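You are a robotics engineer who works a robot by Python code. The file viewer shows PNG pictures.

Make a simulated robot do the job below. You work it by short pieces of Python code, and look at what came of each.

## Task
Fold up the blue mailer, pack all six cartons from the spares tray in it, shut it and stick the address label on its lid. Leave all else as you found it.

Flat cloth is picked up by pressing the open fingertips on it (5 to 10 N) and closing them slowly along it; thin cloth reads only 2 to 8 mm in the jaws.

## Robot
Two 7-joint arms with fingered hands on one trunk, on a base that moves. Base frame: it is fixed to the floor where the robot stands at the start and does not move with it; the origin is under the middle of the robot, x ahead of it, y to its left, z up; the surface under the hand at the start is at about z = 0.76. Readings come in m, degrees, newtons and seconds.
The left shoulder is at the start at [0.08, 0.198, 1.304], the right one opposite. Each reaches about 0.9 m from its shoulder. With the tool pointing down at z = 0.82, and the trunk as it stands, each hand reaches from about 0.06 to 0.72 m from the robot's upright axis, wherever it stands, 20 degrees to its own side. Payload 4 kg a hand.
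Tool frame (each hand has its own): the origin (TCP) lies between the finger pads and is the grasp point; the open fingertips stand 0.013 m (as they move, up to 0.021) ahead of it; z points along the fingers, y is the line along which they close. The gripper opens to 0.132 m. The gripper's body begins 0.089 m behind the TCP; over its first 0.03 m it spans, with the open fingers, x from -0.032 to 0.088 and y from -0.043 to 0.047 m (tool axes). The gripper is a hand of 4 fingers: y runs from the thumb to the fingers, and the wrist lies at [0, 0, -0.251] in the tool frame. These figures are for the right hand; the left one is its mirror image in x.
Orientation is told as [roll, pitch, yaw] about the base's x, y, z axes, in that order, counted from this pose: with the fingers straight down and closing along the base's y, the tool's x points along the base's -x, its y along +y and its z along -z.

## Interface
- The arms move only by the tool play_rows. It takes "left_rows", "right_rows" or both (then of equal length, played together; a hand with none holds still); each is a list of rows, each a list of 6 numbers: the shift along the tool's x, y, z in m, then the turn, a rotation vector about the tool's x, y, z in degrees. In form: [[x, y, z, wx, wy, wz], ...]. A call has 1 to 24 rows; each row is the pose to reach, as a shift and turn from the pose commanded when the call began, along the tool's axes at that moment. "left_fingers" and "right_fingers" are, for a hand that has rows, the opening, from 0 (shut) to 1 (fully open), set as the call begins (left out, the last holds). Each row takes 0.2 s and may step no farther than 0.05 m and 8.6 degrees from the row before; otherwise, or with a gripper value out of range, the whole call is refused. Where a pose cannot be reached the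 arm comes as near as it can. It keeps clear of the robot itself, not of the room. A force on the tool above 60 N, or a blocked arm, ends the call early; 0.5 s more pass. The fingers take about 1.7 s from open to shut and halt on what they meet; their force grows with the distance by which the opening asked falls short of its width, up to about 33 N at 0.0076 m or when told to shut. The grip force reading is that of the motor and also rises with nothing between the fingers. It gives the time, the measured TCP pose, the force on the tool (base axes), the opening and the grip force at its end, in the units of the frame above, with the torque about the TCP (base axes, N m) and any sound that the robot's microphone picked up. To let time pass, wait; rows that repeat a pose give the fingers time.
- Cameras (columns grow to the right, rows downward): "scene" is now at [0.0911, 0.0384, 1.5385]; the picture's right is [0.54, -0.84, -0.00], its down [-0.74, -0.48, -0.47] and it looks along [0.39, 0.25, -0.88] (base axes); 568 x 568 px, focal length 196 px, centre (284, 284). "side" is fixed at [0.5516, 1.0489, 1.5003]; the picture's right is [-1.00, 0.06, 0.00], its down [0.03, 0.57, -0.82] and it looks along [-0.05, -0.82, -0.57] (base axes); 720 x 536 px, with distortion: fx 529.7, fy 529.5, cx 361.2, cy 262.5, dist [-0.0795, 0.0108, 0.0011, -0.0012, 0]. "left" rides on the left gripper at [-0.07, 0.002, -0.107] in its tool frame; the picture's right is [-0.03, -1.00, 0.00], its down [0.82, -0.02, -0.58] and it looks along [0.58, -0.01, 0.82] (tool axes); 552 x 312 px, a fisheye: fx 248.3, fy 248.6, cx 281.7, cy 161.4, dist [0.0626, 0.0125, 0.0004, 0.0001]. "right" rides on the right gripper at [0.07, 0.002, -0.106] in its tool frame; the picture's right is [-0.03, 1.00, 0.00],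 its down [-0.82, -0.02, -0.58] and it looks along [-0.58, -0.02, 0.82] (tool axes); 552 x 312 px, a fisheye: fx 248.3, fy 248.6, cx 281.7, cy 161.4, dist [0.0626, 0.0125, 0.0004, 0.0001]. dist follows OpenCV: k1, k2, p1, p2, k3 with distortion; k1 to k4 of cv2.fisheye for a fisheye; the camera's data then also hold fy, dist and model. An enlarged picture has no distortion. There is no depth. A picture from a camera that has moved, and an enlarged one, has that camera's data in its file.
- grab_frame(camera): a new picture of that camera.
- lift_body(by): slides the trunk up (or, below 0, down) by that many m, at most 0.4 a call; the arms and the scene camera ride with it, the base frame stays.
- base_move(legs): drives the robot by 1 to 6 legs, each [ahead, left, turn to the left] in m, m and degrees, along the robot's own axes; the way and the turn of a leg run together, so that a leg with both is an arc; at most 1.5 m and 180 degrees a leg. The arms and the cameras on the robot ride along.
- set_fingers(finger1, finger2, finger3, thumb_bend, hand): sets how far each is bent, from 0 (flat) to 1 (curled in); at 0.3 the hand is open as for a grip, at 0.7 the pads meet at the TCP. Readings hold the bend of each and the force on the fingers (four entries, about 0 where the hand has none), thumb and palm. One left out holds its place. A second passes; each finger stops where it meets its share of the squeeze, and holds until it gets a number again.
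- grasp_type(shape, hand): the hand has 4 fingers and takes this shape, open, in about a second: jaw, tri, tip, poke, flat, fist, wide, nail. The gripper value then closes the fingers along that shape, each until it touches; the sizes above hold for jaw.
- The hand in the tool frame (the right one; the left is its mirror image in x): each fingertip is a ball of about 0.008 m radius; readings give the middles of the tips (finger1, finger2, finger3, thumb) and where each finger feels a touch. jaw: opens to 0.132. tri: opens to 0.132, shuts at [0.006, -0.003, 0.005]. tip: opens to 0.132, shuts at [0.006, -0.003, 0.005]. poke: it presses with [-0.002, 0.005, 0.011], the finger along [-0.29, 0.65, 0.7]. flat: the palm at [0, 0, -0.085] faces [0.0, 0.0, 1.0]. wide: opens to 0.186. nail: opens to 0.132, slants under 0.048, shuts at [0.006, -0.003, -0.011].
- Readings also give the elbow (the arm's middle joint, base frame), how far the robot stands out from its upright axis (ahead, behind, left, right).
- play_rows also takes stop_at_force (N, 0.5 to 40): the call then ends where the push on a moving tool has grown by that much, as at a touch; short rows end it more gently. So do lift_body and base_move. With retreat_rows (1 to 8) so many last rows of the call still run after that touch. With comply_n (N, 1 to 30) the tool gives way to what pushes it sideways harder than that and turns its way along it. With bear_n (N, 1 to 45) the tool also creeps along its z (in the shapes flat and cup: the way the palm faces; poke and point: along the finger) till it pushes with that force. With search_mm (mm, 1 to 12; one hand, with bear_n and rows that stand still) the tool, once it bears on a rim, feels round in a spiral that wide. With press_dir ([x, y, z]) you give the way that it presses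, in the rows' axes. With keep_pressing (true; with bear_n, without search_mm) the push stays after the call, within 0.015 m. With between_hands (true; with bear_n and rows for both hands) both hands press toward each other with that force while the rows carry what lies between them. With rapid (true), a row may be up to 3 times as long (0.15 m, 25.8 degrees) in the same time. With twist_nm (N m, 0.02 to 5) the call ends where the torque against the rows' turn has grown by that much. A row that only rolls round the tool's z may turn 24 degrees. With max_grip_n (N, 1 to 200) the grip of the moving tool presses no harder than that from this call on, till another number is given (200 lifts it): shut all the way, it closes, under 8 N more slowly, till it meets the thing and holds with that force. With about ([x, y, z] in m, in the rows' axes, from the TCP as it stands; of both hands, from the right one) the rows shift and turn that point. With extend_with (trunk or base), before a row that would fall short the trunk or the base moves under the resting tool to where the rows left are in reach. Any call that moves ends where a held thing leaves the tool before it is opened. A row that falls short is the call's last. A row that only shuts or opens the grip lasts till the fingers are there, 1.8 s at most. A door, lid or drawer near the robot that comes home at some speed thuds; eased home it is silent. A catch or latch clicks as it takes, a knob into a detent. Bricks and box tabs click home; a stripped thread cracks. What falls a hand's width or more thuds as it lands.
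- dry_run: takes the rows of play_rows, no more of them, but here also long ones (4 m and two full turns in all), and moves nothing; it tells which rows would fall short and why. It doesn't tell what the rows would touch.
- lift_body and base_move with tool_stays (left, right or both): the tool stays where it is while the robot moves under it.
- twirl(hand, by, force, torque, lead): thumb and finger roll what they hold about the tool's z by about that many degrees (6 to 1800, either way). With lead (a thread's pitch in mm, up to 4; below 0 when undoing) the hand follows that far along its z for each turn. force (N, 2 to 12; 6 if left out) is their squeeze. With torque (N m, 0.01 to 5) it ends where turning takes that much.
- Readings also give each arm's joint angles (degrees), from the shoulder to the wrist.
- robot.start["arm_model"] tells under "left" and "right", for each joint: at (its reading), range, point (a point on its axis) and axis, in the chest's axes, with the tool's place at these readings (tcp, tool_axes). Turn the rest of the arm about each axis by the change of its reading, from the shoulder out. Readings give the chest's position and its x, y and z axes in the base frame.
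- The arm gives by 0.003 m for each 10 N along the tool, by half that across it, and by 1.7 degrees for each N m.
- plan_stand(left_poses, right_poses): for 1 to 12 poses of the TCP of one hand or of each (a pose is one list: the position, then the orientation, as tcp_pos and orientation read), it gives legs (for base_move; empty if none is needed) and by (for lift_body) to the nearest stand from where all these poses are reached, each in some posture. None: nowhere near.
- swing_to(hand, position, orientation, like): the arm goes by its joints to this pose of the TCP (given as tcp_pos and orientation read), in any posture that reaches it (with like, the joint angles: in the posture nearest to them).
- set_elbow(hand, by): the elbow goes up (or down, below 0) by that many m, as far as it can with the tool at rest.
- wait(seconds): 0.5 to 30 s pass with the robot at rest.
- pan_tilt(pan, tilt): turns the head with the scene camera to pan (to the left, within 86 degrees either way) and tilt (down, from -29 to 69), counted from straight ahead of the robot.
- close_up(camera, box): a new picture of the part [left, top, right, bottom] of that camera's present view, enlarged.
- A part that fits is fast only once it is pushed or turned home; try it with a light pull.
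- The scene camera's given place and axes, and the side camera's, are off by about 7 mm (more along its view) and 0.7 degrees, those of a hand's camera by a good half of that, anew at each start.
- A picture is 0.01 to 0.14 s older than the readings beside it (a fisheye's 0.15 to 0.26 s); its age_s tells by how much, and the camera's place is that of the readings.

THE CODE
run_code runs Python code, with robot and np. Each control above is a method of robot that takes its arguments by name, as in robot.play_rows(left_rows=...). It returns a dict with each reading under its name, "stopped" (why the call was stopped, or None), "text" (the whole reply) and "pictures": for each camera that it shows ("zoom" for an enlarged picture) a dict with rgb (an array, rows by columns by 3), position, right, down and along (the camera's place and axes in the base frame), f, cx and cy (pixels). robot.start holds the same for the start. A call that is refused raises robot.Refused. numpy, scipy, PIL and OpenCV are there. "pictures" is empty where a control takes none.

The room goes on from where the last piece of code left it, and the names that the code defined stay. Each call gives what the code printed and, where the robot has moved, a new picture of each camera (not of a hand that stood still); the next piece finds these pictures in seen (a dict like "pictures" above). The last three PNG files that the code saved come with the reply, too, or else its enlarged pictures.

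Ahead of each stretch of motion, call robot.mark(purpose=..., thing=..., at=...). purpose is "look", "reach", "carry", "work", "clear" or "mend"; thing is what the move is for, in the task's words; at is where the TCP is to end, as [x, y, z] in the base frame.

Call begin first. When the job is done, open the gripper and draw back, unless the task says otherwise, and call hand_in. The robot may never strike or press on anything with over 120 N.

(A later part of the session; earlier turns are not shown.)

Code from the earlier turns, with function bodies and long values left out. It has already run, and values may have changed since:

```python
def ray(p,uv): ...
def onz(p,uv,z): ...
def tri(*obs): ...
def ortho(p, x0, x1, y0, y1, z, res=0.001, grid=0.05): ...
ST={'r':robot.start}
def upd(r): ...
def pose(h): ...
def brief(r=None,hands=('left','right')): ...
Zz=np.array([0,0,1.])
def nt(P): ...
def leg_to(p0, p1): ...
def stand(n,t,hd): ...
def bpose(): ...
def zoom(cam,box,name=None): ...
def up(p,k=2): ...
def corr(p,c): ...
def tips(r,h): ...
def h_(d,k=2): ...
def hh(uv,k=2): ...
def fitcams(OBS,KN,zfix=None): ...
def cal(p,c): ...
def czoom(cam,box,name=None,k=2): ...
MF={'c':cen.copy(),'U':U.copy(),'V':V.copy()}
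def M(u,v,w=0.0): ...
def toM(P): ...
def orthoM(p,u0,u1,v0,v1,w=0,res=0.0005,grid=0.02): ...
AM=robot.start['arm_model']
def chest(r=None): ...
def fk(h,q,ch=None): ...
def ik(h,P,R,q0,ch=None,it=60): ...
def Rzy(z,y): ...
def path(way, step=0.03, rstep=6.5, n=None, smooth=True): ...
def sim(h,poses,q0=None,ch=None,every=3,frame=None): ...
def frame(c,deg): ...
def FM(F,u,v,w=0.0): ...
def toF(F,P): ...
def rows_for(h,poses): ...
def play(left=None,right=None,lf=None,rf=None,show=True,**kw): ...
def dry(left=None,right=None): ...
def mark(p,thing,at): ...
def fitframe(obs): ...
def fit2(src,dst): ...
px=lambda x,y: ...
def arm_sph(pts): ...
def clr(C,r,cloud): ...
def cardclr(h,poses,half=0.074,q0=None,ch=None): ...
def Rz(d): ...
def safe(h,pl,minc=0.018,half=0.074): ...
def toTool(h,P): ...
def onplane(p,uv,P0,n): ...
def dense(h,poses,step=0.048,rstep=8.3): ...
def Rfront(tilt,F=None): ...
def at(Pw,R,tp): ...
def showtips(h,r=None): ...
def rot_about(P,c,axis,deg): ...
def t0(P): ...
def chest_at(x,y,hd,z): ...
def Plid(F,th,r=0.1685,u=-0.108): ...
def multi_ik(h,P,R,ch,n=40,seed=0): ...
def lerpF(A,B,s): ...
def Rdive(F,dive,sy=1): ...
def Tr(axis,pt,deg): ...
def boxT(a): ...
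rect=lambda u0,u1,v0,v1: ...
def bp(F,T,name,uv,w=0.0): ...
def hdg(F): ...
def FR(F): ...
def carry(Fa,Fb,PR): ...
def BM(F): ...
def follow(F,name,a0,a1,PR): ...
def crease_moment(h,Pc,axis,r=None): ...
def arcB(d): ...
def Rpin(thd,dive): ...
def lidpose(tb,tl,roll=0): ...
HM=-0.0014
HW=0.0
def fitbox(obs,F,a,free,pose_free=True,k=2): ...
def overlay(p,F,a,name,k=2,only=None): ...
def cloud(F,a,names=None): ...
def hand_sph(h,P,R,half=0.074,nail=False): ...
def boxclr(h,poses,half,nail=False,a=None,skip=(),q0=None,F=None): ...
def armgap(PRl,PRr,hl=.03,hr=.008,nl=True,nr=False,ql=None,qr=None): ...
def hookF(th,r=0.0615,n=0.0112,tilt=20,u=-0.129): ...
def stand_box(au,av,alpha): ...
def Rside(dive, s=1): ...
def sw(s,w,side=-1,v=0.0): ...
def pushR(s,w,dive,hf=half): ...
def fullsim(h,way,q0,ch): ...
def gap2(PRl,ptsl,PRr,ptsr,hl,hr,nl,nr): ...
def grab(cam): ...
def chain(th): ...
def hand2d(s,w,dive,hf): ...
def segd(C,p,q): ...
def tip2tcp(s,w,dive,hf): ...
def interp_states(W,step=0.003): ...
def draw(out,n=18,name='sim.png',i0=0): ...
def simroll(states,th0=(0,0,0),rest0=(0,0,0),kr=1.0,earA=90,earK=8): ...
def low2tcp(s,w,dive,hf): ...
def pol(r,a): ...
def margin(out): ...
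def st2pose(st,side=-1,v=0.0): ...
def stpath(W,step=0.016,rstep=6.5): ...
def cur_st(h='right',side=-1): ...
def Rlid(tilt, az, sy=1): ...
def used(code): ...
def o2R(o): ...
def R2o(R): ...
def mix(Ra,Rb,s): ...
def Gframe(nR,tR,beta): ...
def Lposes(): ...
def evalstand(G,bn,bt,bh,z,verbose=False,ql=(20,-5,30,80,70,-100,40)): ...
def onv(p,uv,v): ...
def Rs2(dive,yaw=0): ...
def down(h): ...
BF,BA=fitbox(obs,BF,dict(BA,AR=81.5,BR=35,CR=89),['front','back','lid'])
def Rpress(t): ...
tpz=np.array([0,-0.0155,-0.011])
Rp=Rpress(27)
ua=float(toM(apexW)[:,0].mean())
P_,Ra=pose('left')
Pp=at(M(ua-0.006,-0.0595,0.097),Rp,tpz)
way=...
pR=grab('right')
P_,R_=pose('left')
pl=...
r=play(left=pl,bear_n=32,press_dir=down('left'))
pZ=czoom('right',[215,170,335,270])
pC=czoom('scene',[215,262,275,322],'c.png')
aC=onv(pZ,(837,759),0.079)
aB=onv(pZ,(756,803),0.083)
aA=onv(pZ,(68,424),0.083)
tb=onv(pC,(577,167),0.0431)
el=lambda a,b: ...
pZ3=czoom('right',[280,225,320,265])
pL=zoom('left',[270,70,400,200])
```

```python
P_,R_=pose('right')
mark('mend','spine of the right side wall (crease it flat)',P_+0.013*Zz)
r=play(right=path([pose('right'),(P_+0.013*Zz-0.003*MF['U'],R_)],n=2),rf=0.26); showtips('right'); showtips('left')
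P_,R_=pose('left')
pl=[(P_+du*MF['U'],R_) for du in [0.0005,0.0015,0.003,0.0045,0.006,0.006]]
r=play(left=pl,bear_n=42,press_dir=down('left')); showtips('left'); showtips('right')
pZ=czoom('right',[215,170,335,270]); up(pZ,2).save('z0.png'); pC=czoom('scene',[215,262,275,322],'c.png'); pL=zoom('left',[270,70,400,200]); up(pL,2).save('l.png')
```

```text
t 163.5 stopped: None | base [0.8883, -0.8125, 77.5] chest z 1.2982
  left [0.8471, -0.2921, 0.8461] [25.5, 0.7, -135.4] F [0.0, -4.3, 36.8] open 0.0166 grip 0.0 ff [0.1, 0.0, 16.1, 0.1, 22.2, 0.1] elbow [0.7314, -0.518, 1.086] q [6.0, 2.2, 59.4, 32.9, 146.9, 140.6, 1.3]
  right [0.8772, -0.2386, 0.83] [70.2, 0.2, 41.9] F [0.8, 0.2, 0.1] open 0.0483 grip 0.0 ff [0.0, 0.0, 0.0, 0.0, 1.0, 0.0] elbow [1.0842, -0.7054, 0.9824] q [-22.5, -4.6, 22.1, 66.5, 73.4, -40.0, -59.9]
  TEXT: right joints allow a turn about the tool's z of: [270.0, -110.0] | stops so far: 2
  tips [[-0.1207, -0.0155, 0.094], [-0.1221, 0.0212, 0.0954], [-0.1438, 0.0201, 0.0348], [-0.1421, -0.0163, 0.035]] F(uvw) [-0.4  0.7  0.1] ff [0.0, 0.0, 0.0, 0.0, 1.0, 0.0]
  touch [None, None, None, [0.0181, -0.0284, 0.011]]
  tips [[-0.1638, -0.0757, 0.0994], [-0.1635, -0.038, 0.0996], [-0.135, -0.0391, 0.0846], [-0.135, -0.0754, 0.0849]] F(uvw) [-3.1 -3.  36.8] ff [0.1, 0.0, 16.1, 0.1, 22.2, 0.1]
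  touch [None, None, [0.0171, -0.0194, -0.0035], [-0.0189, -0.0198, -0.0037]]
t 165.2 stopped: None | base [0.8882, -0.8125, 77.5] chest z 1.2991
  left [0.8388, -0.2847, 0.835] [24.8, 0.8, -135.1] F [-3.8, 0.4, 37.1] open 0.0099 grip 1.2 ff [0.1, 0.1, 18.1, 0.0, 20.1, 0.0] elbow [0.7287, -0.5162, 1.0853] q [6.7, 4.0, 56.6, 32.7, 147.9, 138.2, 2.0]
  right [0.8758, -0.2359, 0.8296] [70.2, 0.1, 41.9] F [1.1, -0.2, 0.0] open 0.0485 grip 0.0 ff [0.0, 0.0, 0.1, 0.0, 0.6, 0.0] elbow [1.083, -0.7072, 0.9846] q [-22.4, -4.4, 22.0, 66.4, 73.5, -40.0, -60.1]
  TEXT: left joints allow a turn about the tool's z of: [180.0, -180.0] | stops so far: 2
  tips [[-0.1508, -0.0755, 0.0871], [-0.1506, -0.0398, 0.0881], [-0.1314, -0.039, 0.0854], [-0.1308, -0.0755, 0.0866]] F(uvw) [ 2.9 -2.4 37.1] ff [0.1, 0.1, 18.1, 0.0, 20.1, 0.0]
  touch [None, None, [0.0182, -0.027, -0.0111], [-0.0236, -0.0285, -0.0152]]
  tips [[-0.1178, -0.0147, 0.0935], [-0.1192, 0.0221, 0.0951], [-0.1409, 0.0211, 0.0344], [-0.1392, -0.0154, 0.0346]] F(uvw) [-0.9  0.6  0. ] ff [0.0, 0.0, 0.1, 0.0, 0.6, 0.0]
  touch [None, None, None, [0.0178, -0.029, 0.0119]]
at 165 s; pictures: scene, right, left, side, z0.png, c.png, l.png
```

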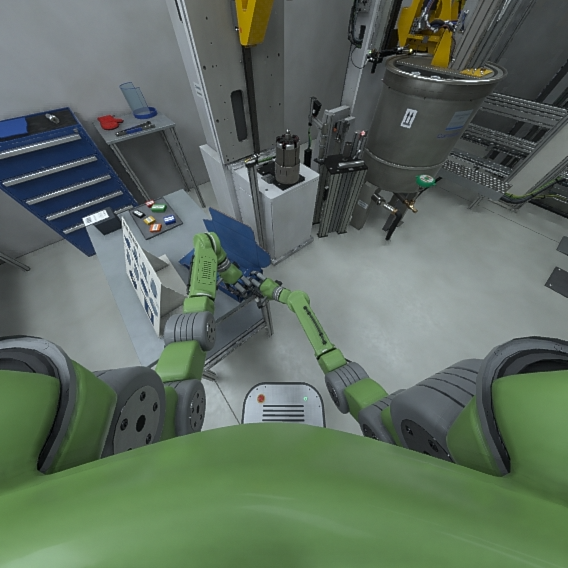

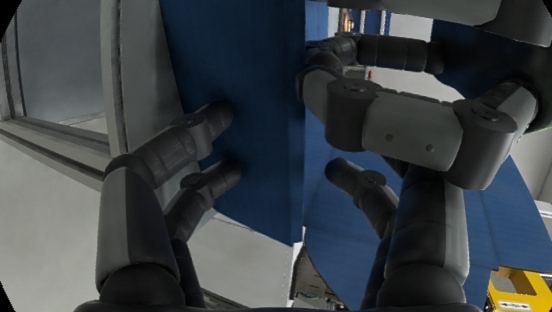

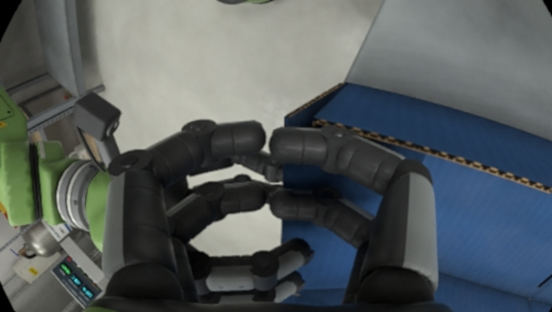

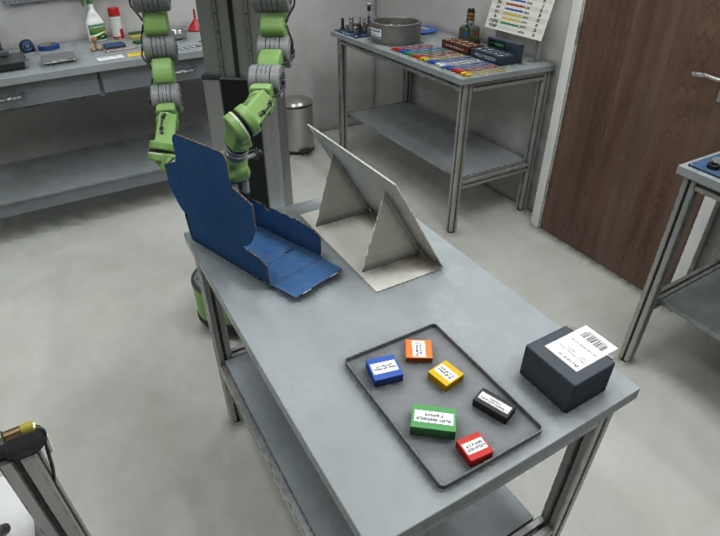

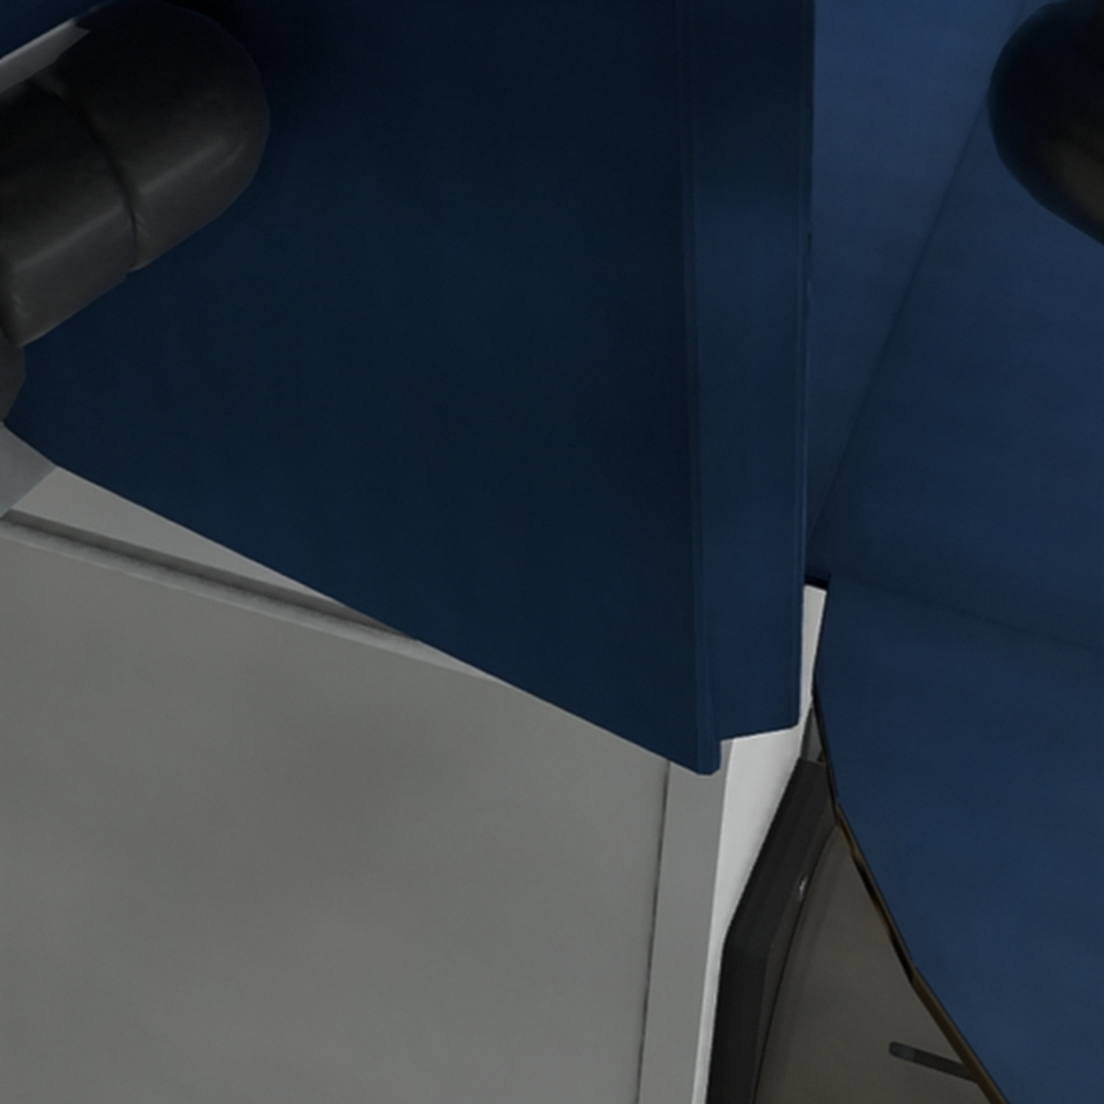

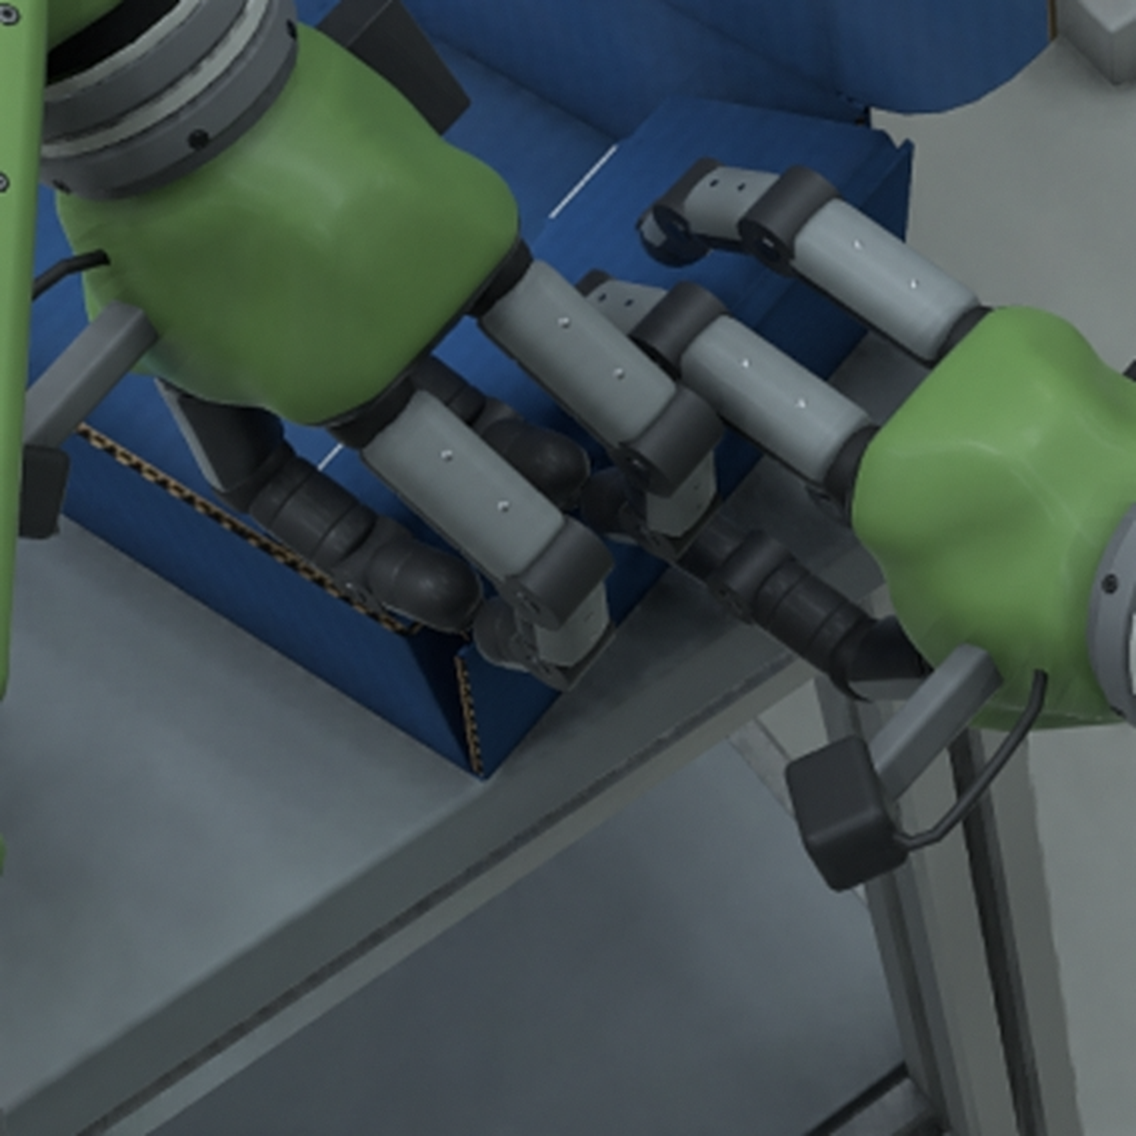

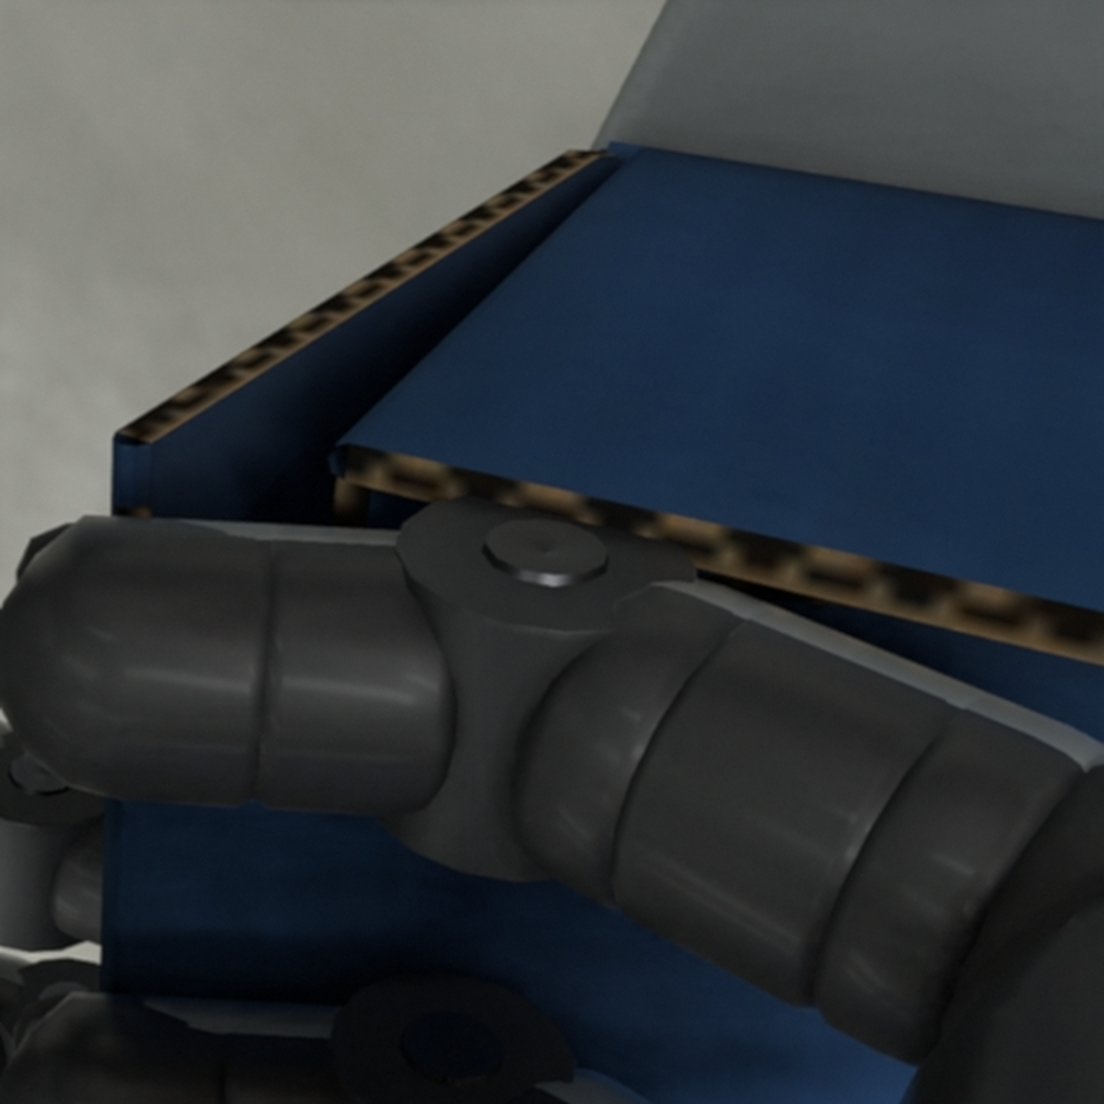

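```python
aC=onv(pZ,(786,712),0.079); aB=onv(pZ,(706,759),0.083); aA=onv(pZ,(18,414),0.083); print('C',aC.round(4),'B',aB.round(4),'A',aA.round(4))
tb=onv(pC,(583,182),0.0431); print('tab',tb.round(4)); print('wall',el(aA,aB),'spine',el(aB,aC),'panel',el(aC,tb))
P_,R_=pose('left'); print('nominal ball',toM(P_+R_@tpz).round(4),ST['r']['left_fingertips'])
pS=czoom('side',[165,120,345,310]); overlay(pS,BF,BA,'s.png')
```

```text
C [-0.137   0.079   0.0791] B [-0.1406  0.083   0.0735] A [-1.26e-01  8.30e-02 -1.00e-04]
tab [-0.0661  0.0431  0.0505]
wall 101.17705599049917 spine 57.55087891519019 panel -21.949822701418697
nominal ball [-0.1246 -0.0576  0.075 ] [[-0.018, 0.0134, -0.0113], [0.0177, 0.0136, -0.0117], [0.0186, -0.0049, -0.0173], [-0.0178, -0.005, -0.0192]]
at 165 s; pictures: s.png
```

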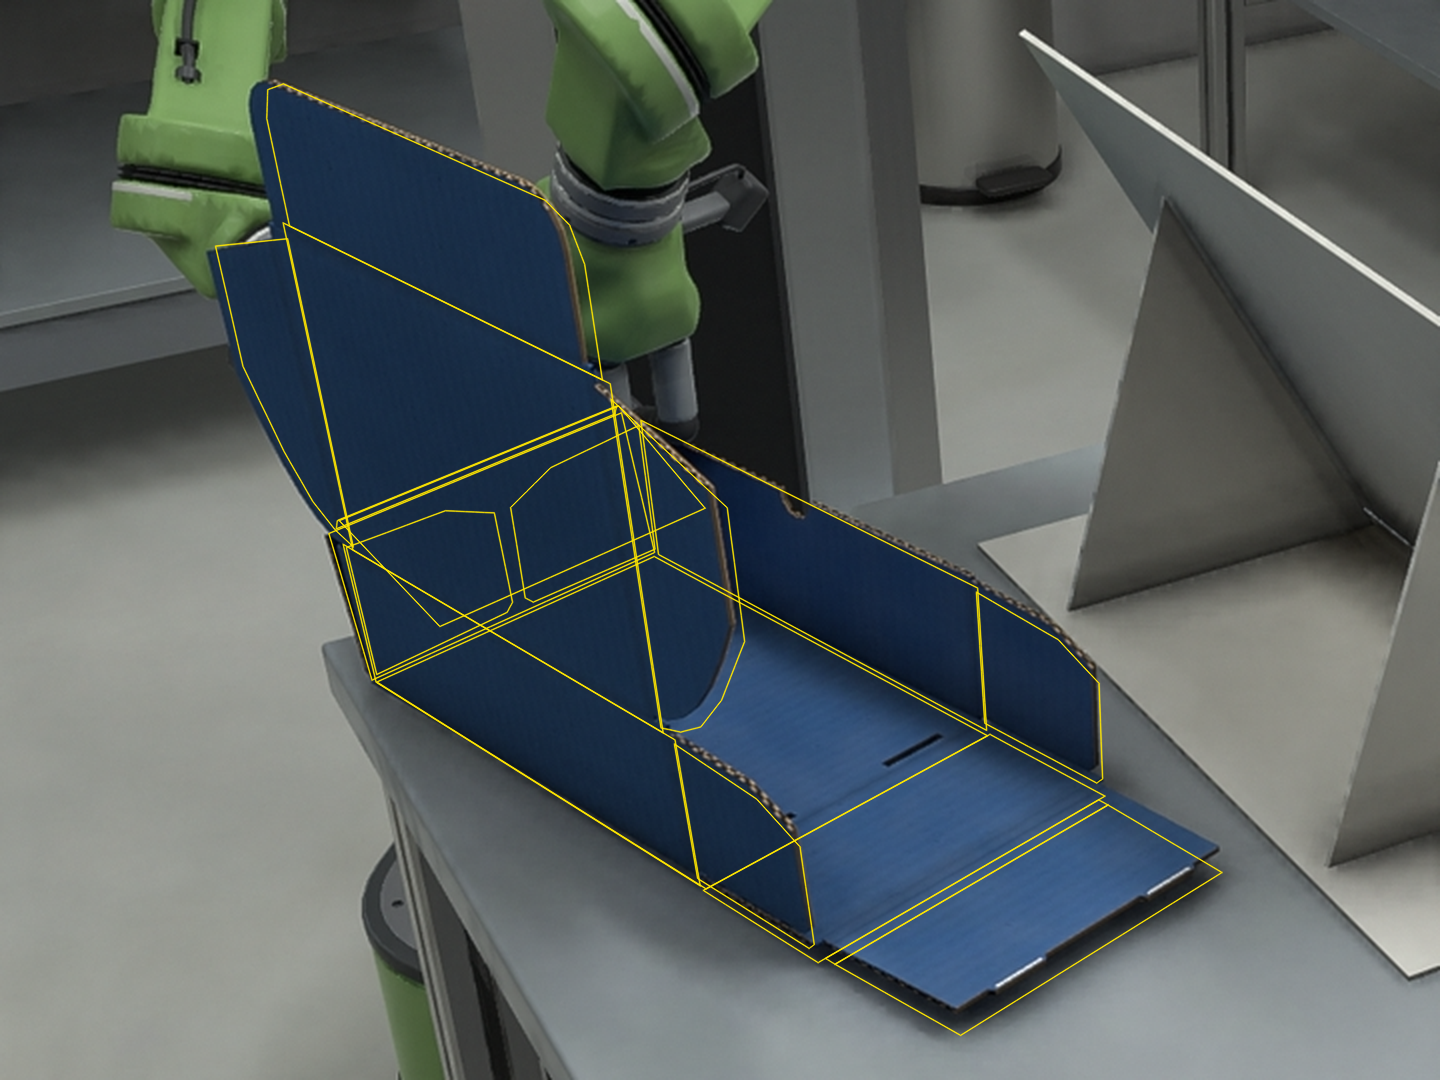

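```python
P_,R_=pose('left'); Rh=Rpress(0)
mark('mend','mailer base (hold it down)',M(0.04,-0.02,0.0))
r=play(left=[(P_+0.022*Zz,R_),(P_+0.045*Zz+0.008*MF['U'],R_)],show=False)
way=[pose('left'),(M(-0.05,-0.04,0.125),mix(R_,Rh,0.5)),(M(0.03,-0.02,0.07),Rh),(M(0.04,-0.018,0.006),Rh)]
pl=path(way,step=0.03,rstep=7); o=boxclr('left',pl,0.0155,nail=True)
r=play(left=pl); showtips('left')
r=play(left=[pose('left')]*4,bear_n=18,keep_pressing=True); showtips('left'); showtips('right')
pZ=czoom('right',[195,160,315,260]); up(pZ,2).save('z0.png'); pC=czoom('scene',[215,262,275,322],'c.png'); pS=czoom('side',[165,120,345,310]); overlay(pS,BF,BA,'s.png')
```

```text
front34 front45 front51 front52 front45 front39 front38 front37 base8 | q [ 10  41  15  23 151  96  18] err 0.000
t 168.5 stopped: None | base [0.8883, -0.8125, 77.5] chest z 1.2998
  left [0.7395, -0.1257, 0.7663] [0.4, -0.3, -135.5] F [0.4, -0.3, 0.6] open 0.0145 grip 0.1 ff [0.0, 0.1, 0.0, 0.0, 0.0, 0.1] elbow [0.7244, -0.4214, 1.1066] q [10.0, 40.6, 15.2, 24.5, 150.7, 96.5, 18.1]
  right [0.876, -0.234, 0.8287] [69.9, 0.4, 41.9] F [0.2, -0.3, -0.4] open 0.0485 grip 0.0 ff [0.1, 0.1, 0.0, 0.0, 0.2, 0.0] elbow [1.0832, -0.7059, 0.98] q [-22.5, -4.9, 22.3, 66.8, 73.3, -39.9, -59.9]
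  TEXT: left joints allow a turn about the tool's z of: [190.0, -150.0] | stops so far: 2
  tips [[0.0243, -0.0351, 0.0145], [0.0239, 0.0013, 0.0139], [0.0553, 0.0011, 0.0136], [0.0561, -0.0347, 0.0135]] F(uvw) [-0.5  0.1  0.6] ff [0.0, 0.1, 0.0, 0.0, 0.0, 0.1]
t 169.8 stopped: None | base [0.8883, -0.8126, 77.5] chest z 1.3002
  left [0.7392, -0.1248, 0.7578] [-0.1, 0.1, -135.5] F [-2.9, -5.6, 18.3] open 0.0164 grip 0.0 ff [5.3, 5.0, 2.6, 0.0, 5.5, 0.0] elbow [0.7246, -0.4129, 1.1153] q [9.9, 44.6, 10.1, 22.6, 152.6, 92.2, 19.9]
  right [0.8769, -0.2366, 0.8286] [70.3, 0.3, 41.9] F [0.3, -0.6, 0.2] open 0.0485 grip 0.1 ff [0.0, 0.0, 0.0, 0.0, 0.3, 0.1] elbow [1.0851, -0.7056, 0.9802] q [-22.4, -4.4, 22.0, 66.4, 73.6, -39.9, -60.2]
  TEXT: left joints allow a turn about the tool's z of: [190.0, -150.0] | stops so far: 2
  tips [[0.0257, -0.0345, 0.0062], [0.0245, 0.0018, 0.0065], [0.0552, 0.0011, 0.0064], [0.0555, -0.0347, 0.006]] F(uvw) [-2.  -6.  18.3] ff [5.3, 5.0, 2.6, 0.0, 5.5, 0.0]
  touch [[-0.0179, 0.0146, -0.0041], [0.0182, 0.0146, -0.0043], [0.0181, -0.0154, -0.004], [-0.0183, -0.0158, -0.0043]]
  tips [[-0.1191, -0.0143, 0.0926], [-0.1205, 0.0225, 0.094], [-0.1421, 0.0213, 0.0334], [-0.141, -0.0145, 0.0319]] F(uvw) [-0.6 -0.2  0.2] ff [0.0, 0.0, 0.0, 0.0, 0.3, 0.1]
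at 170 s; pictures: scene, left, side, z0.png, c.png, s.png
```

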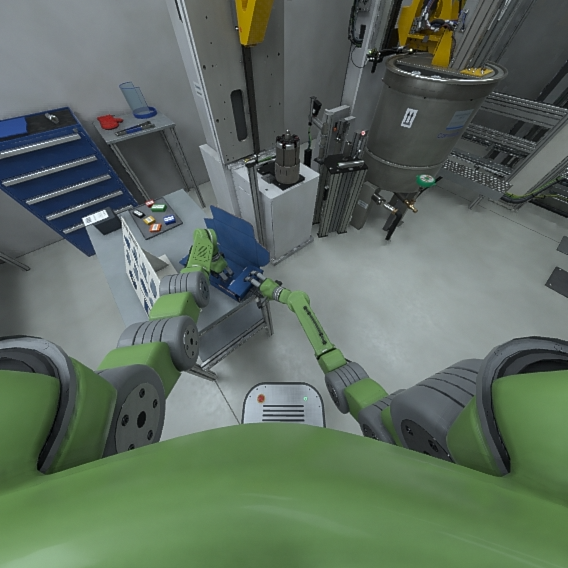

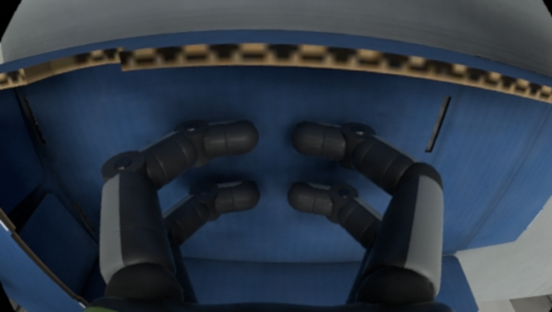

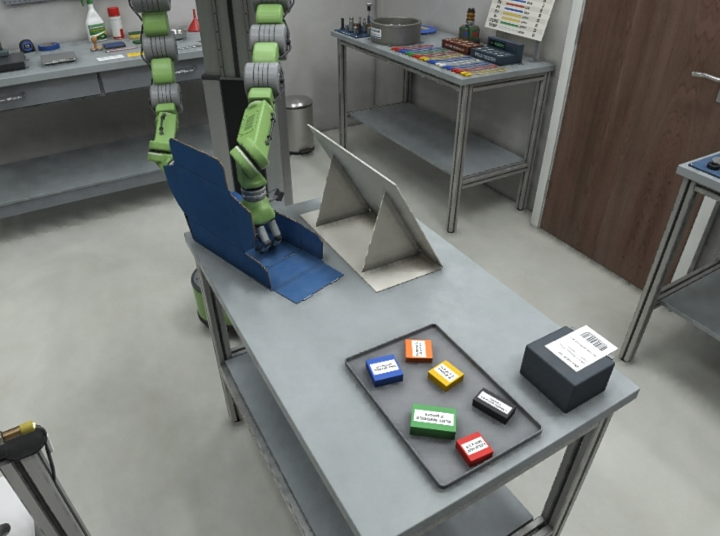

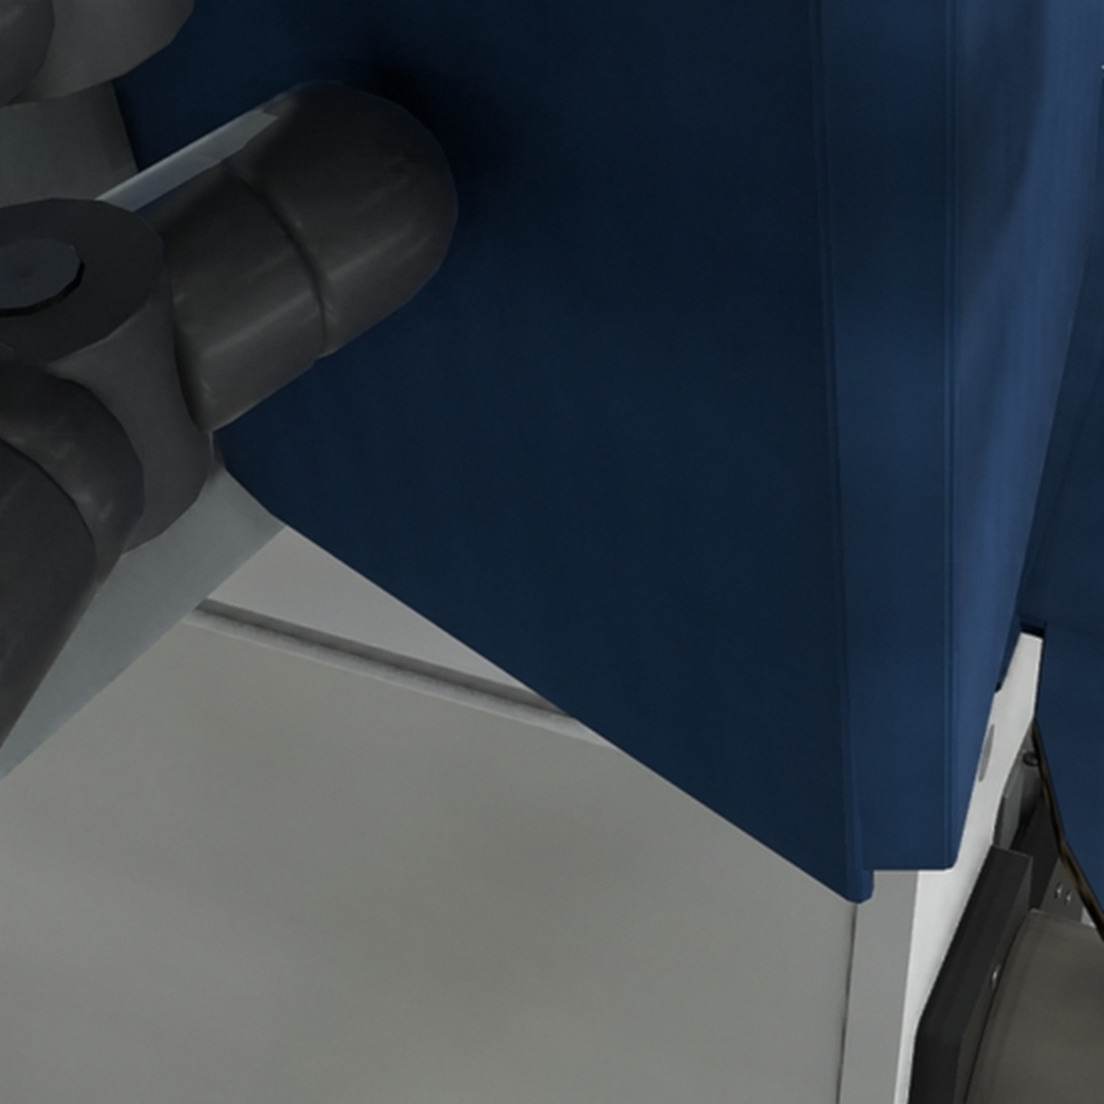

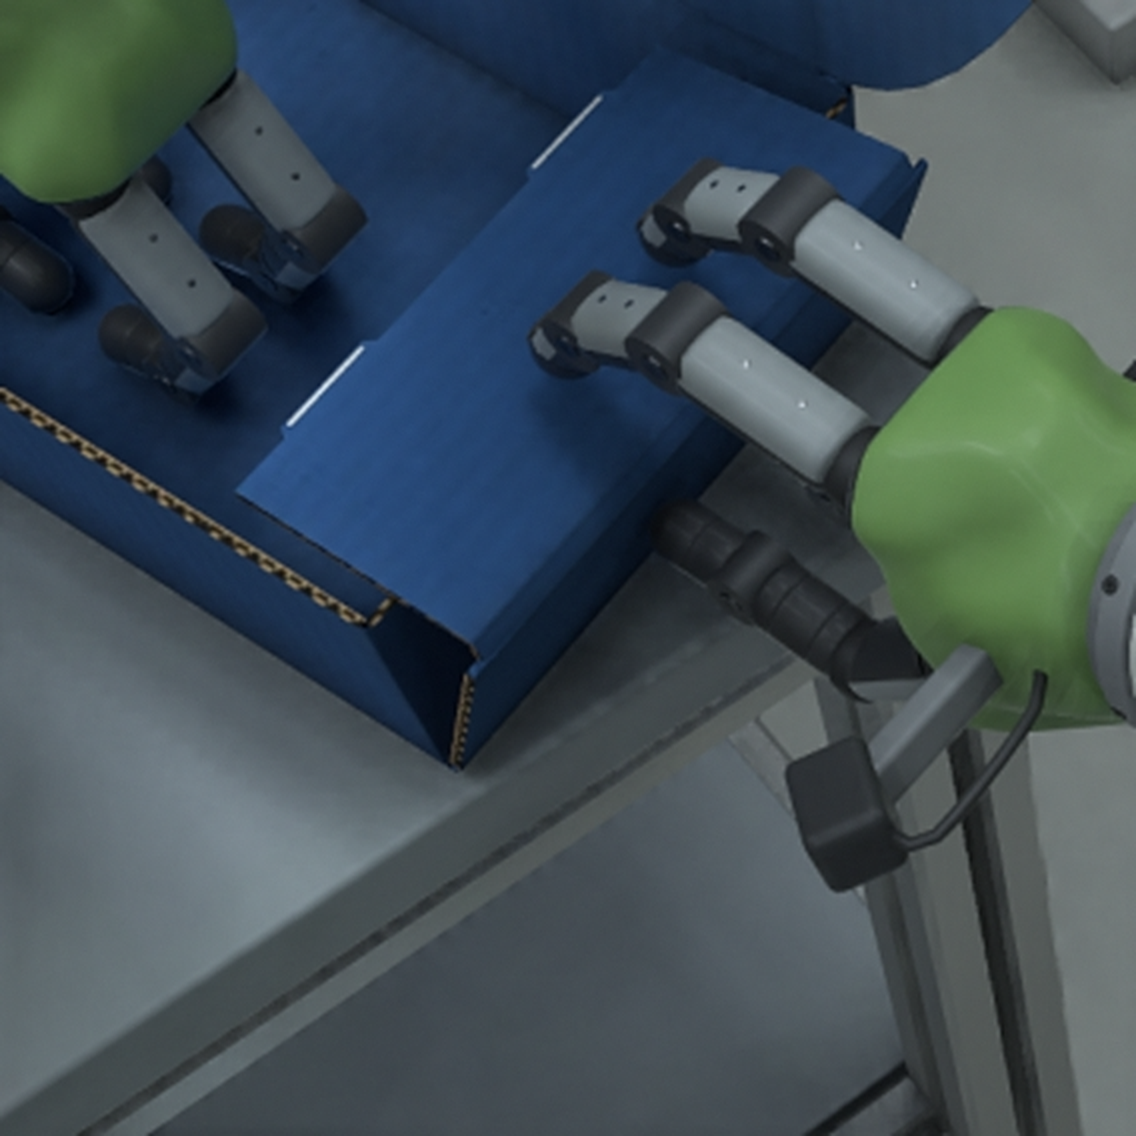

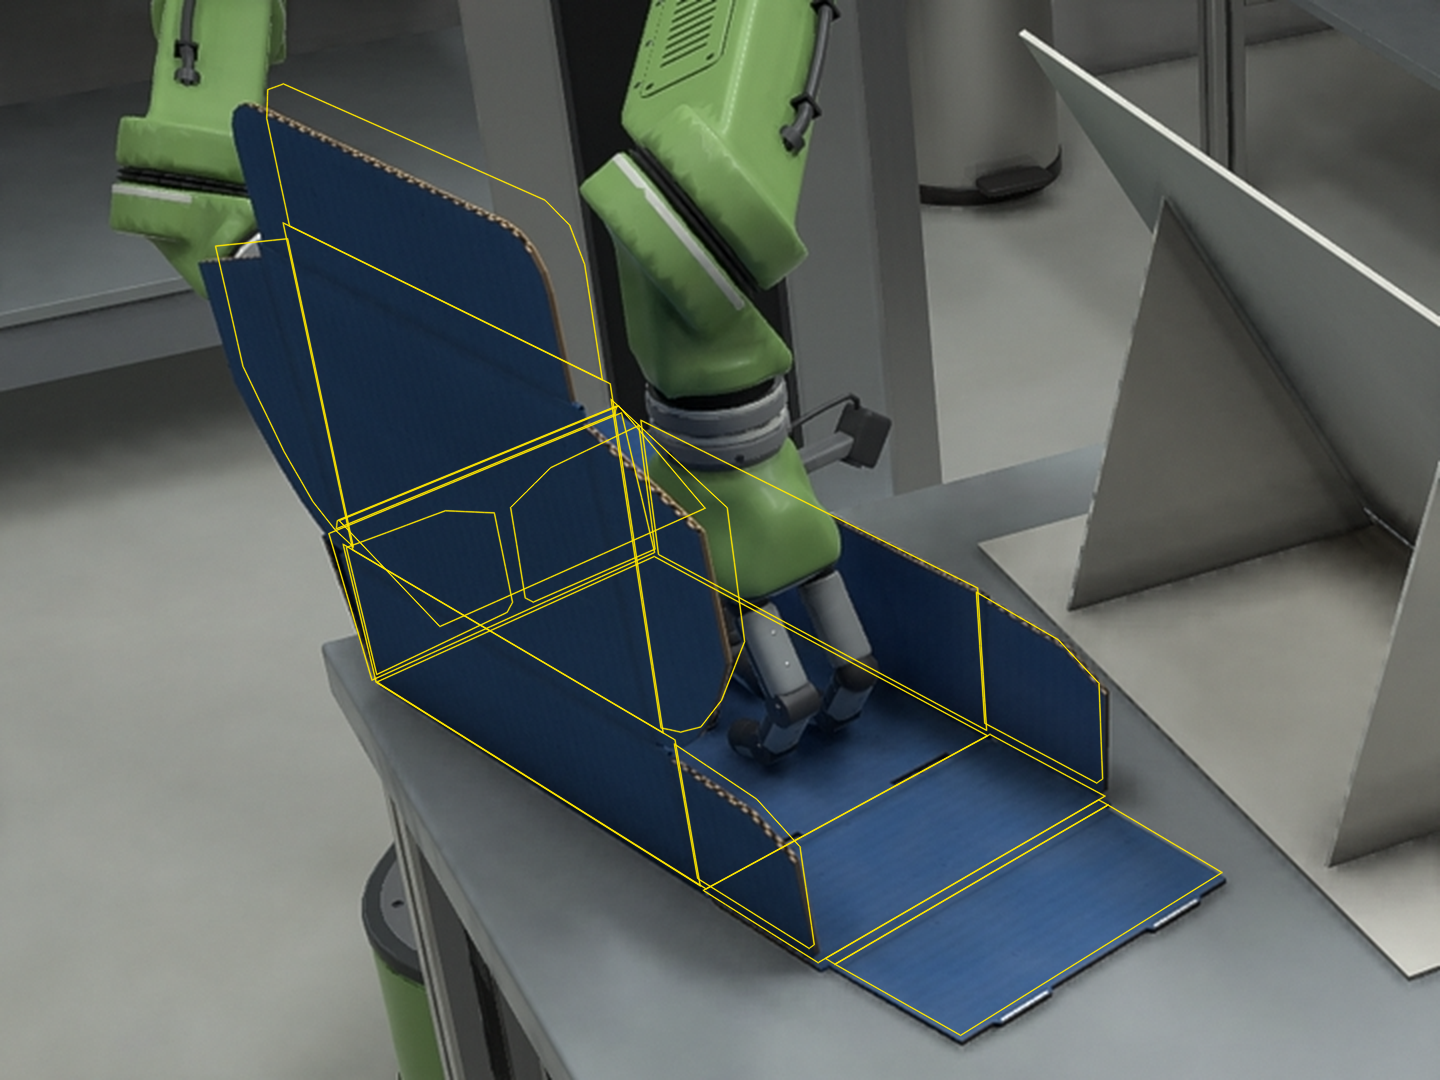

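```python
pS=czoom('side',[165,120,345,310],'s.png')
pC=czoom('scene',[215,262,275,322],'c.png')
pR=grab('right'); up(pR,2).save('r.png')
```

```text
at 170 s; pictures: s.png, c.png, r.png
```

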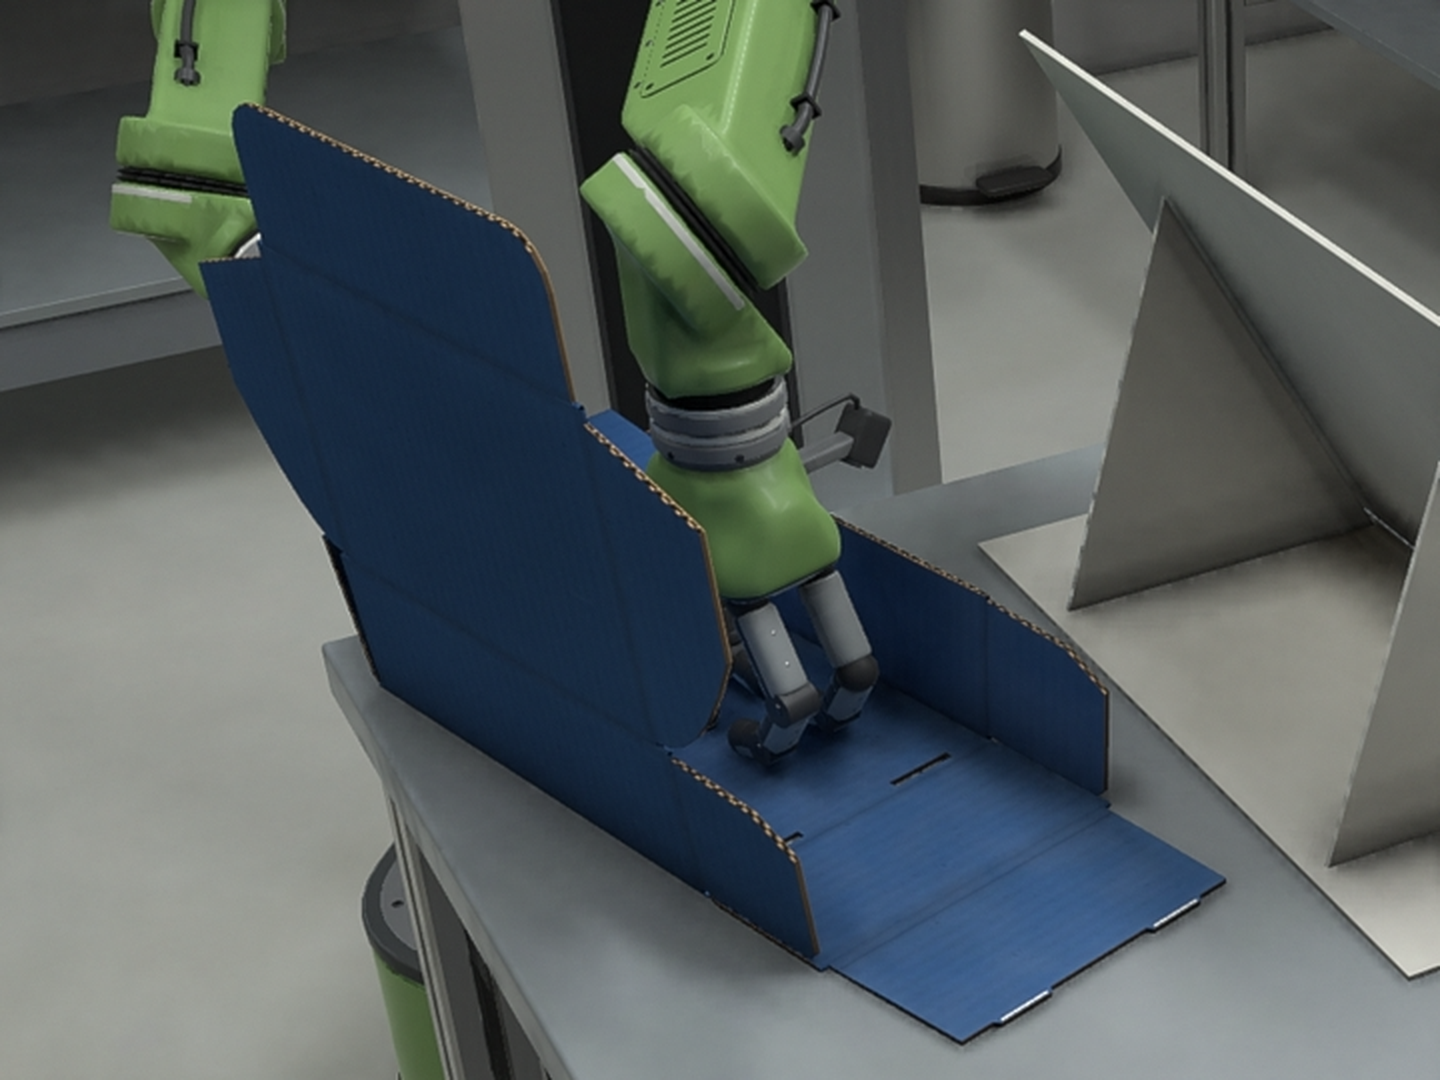

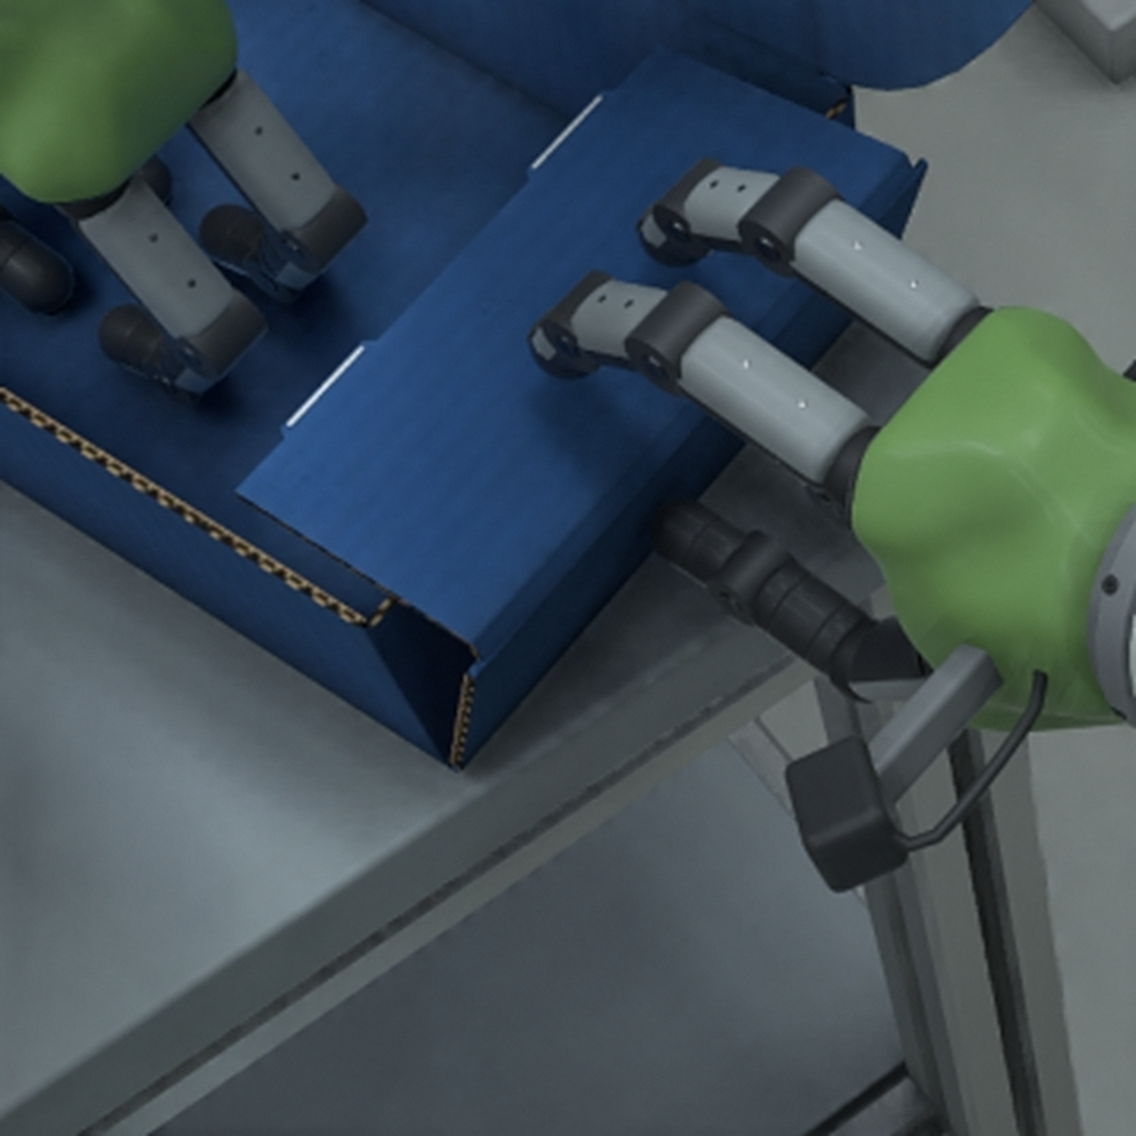

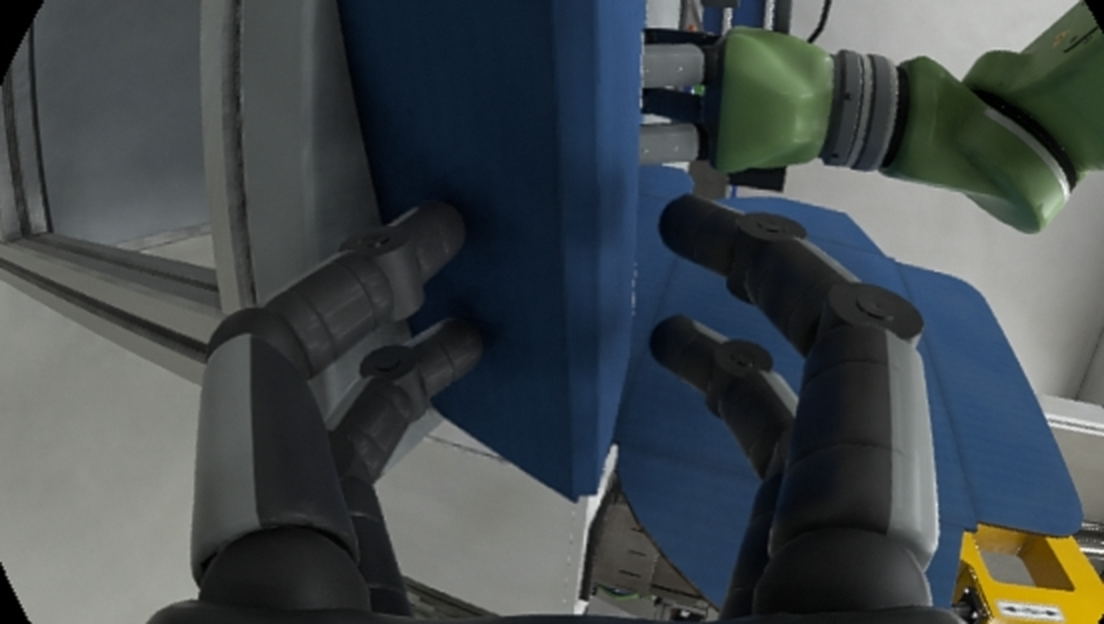

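```python
print(HW,HM,AM if not isinstance(AM,dict) else list(AM))
pZ=czoom('right',[215,170,335,270],'z.png')
pC2=czoom('scene',[228,285,250,307],'c2.png')
```

```text
0.0 -0.0014 ['left', 'right']
at 170 s; pictures: z.png, c2.png
```

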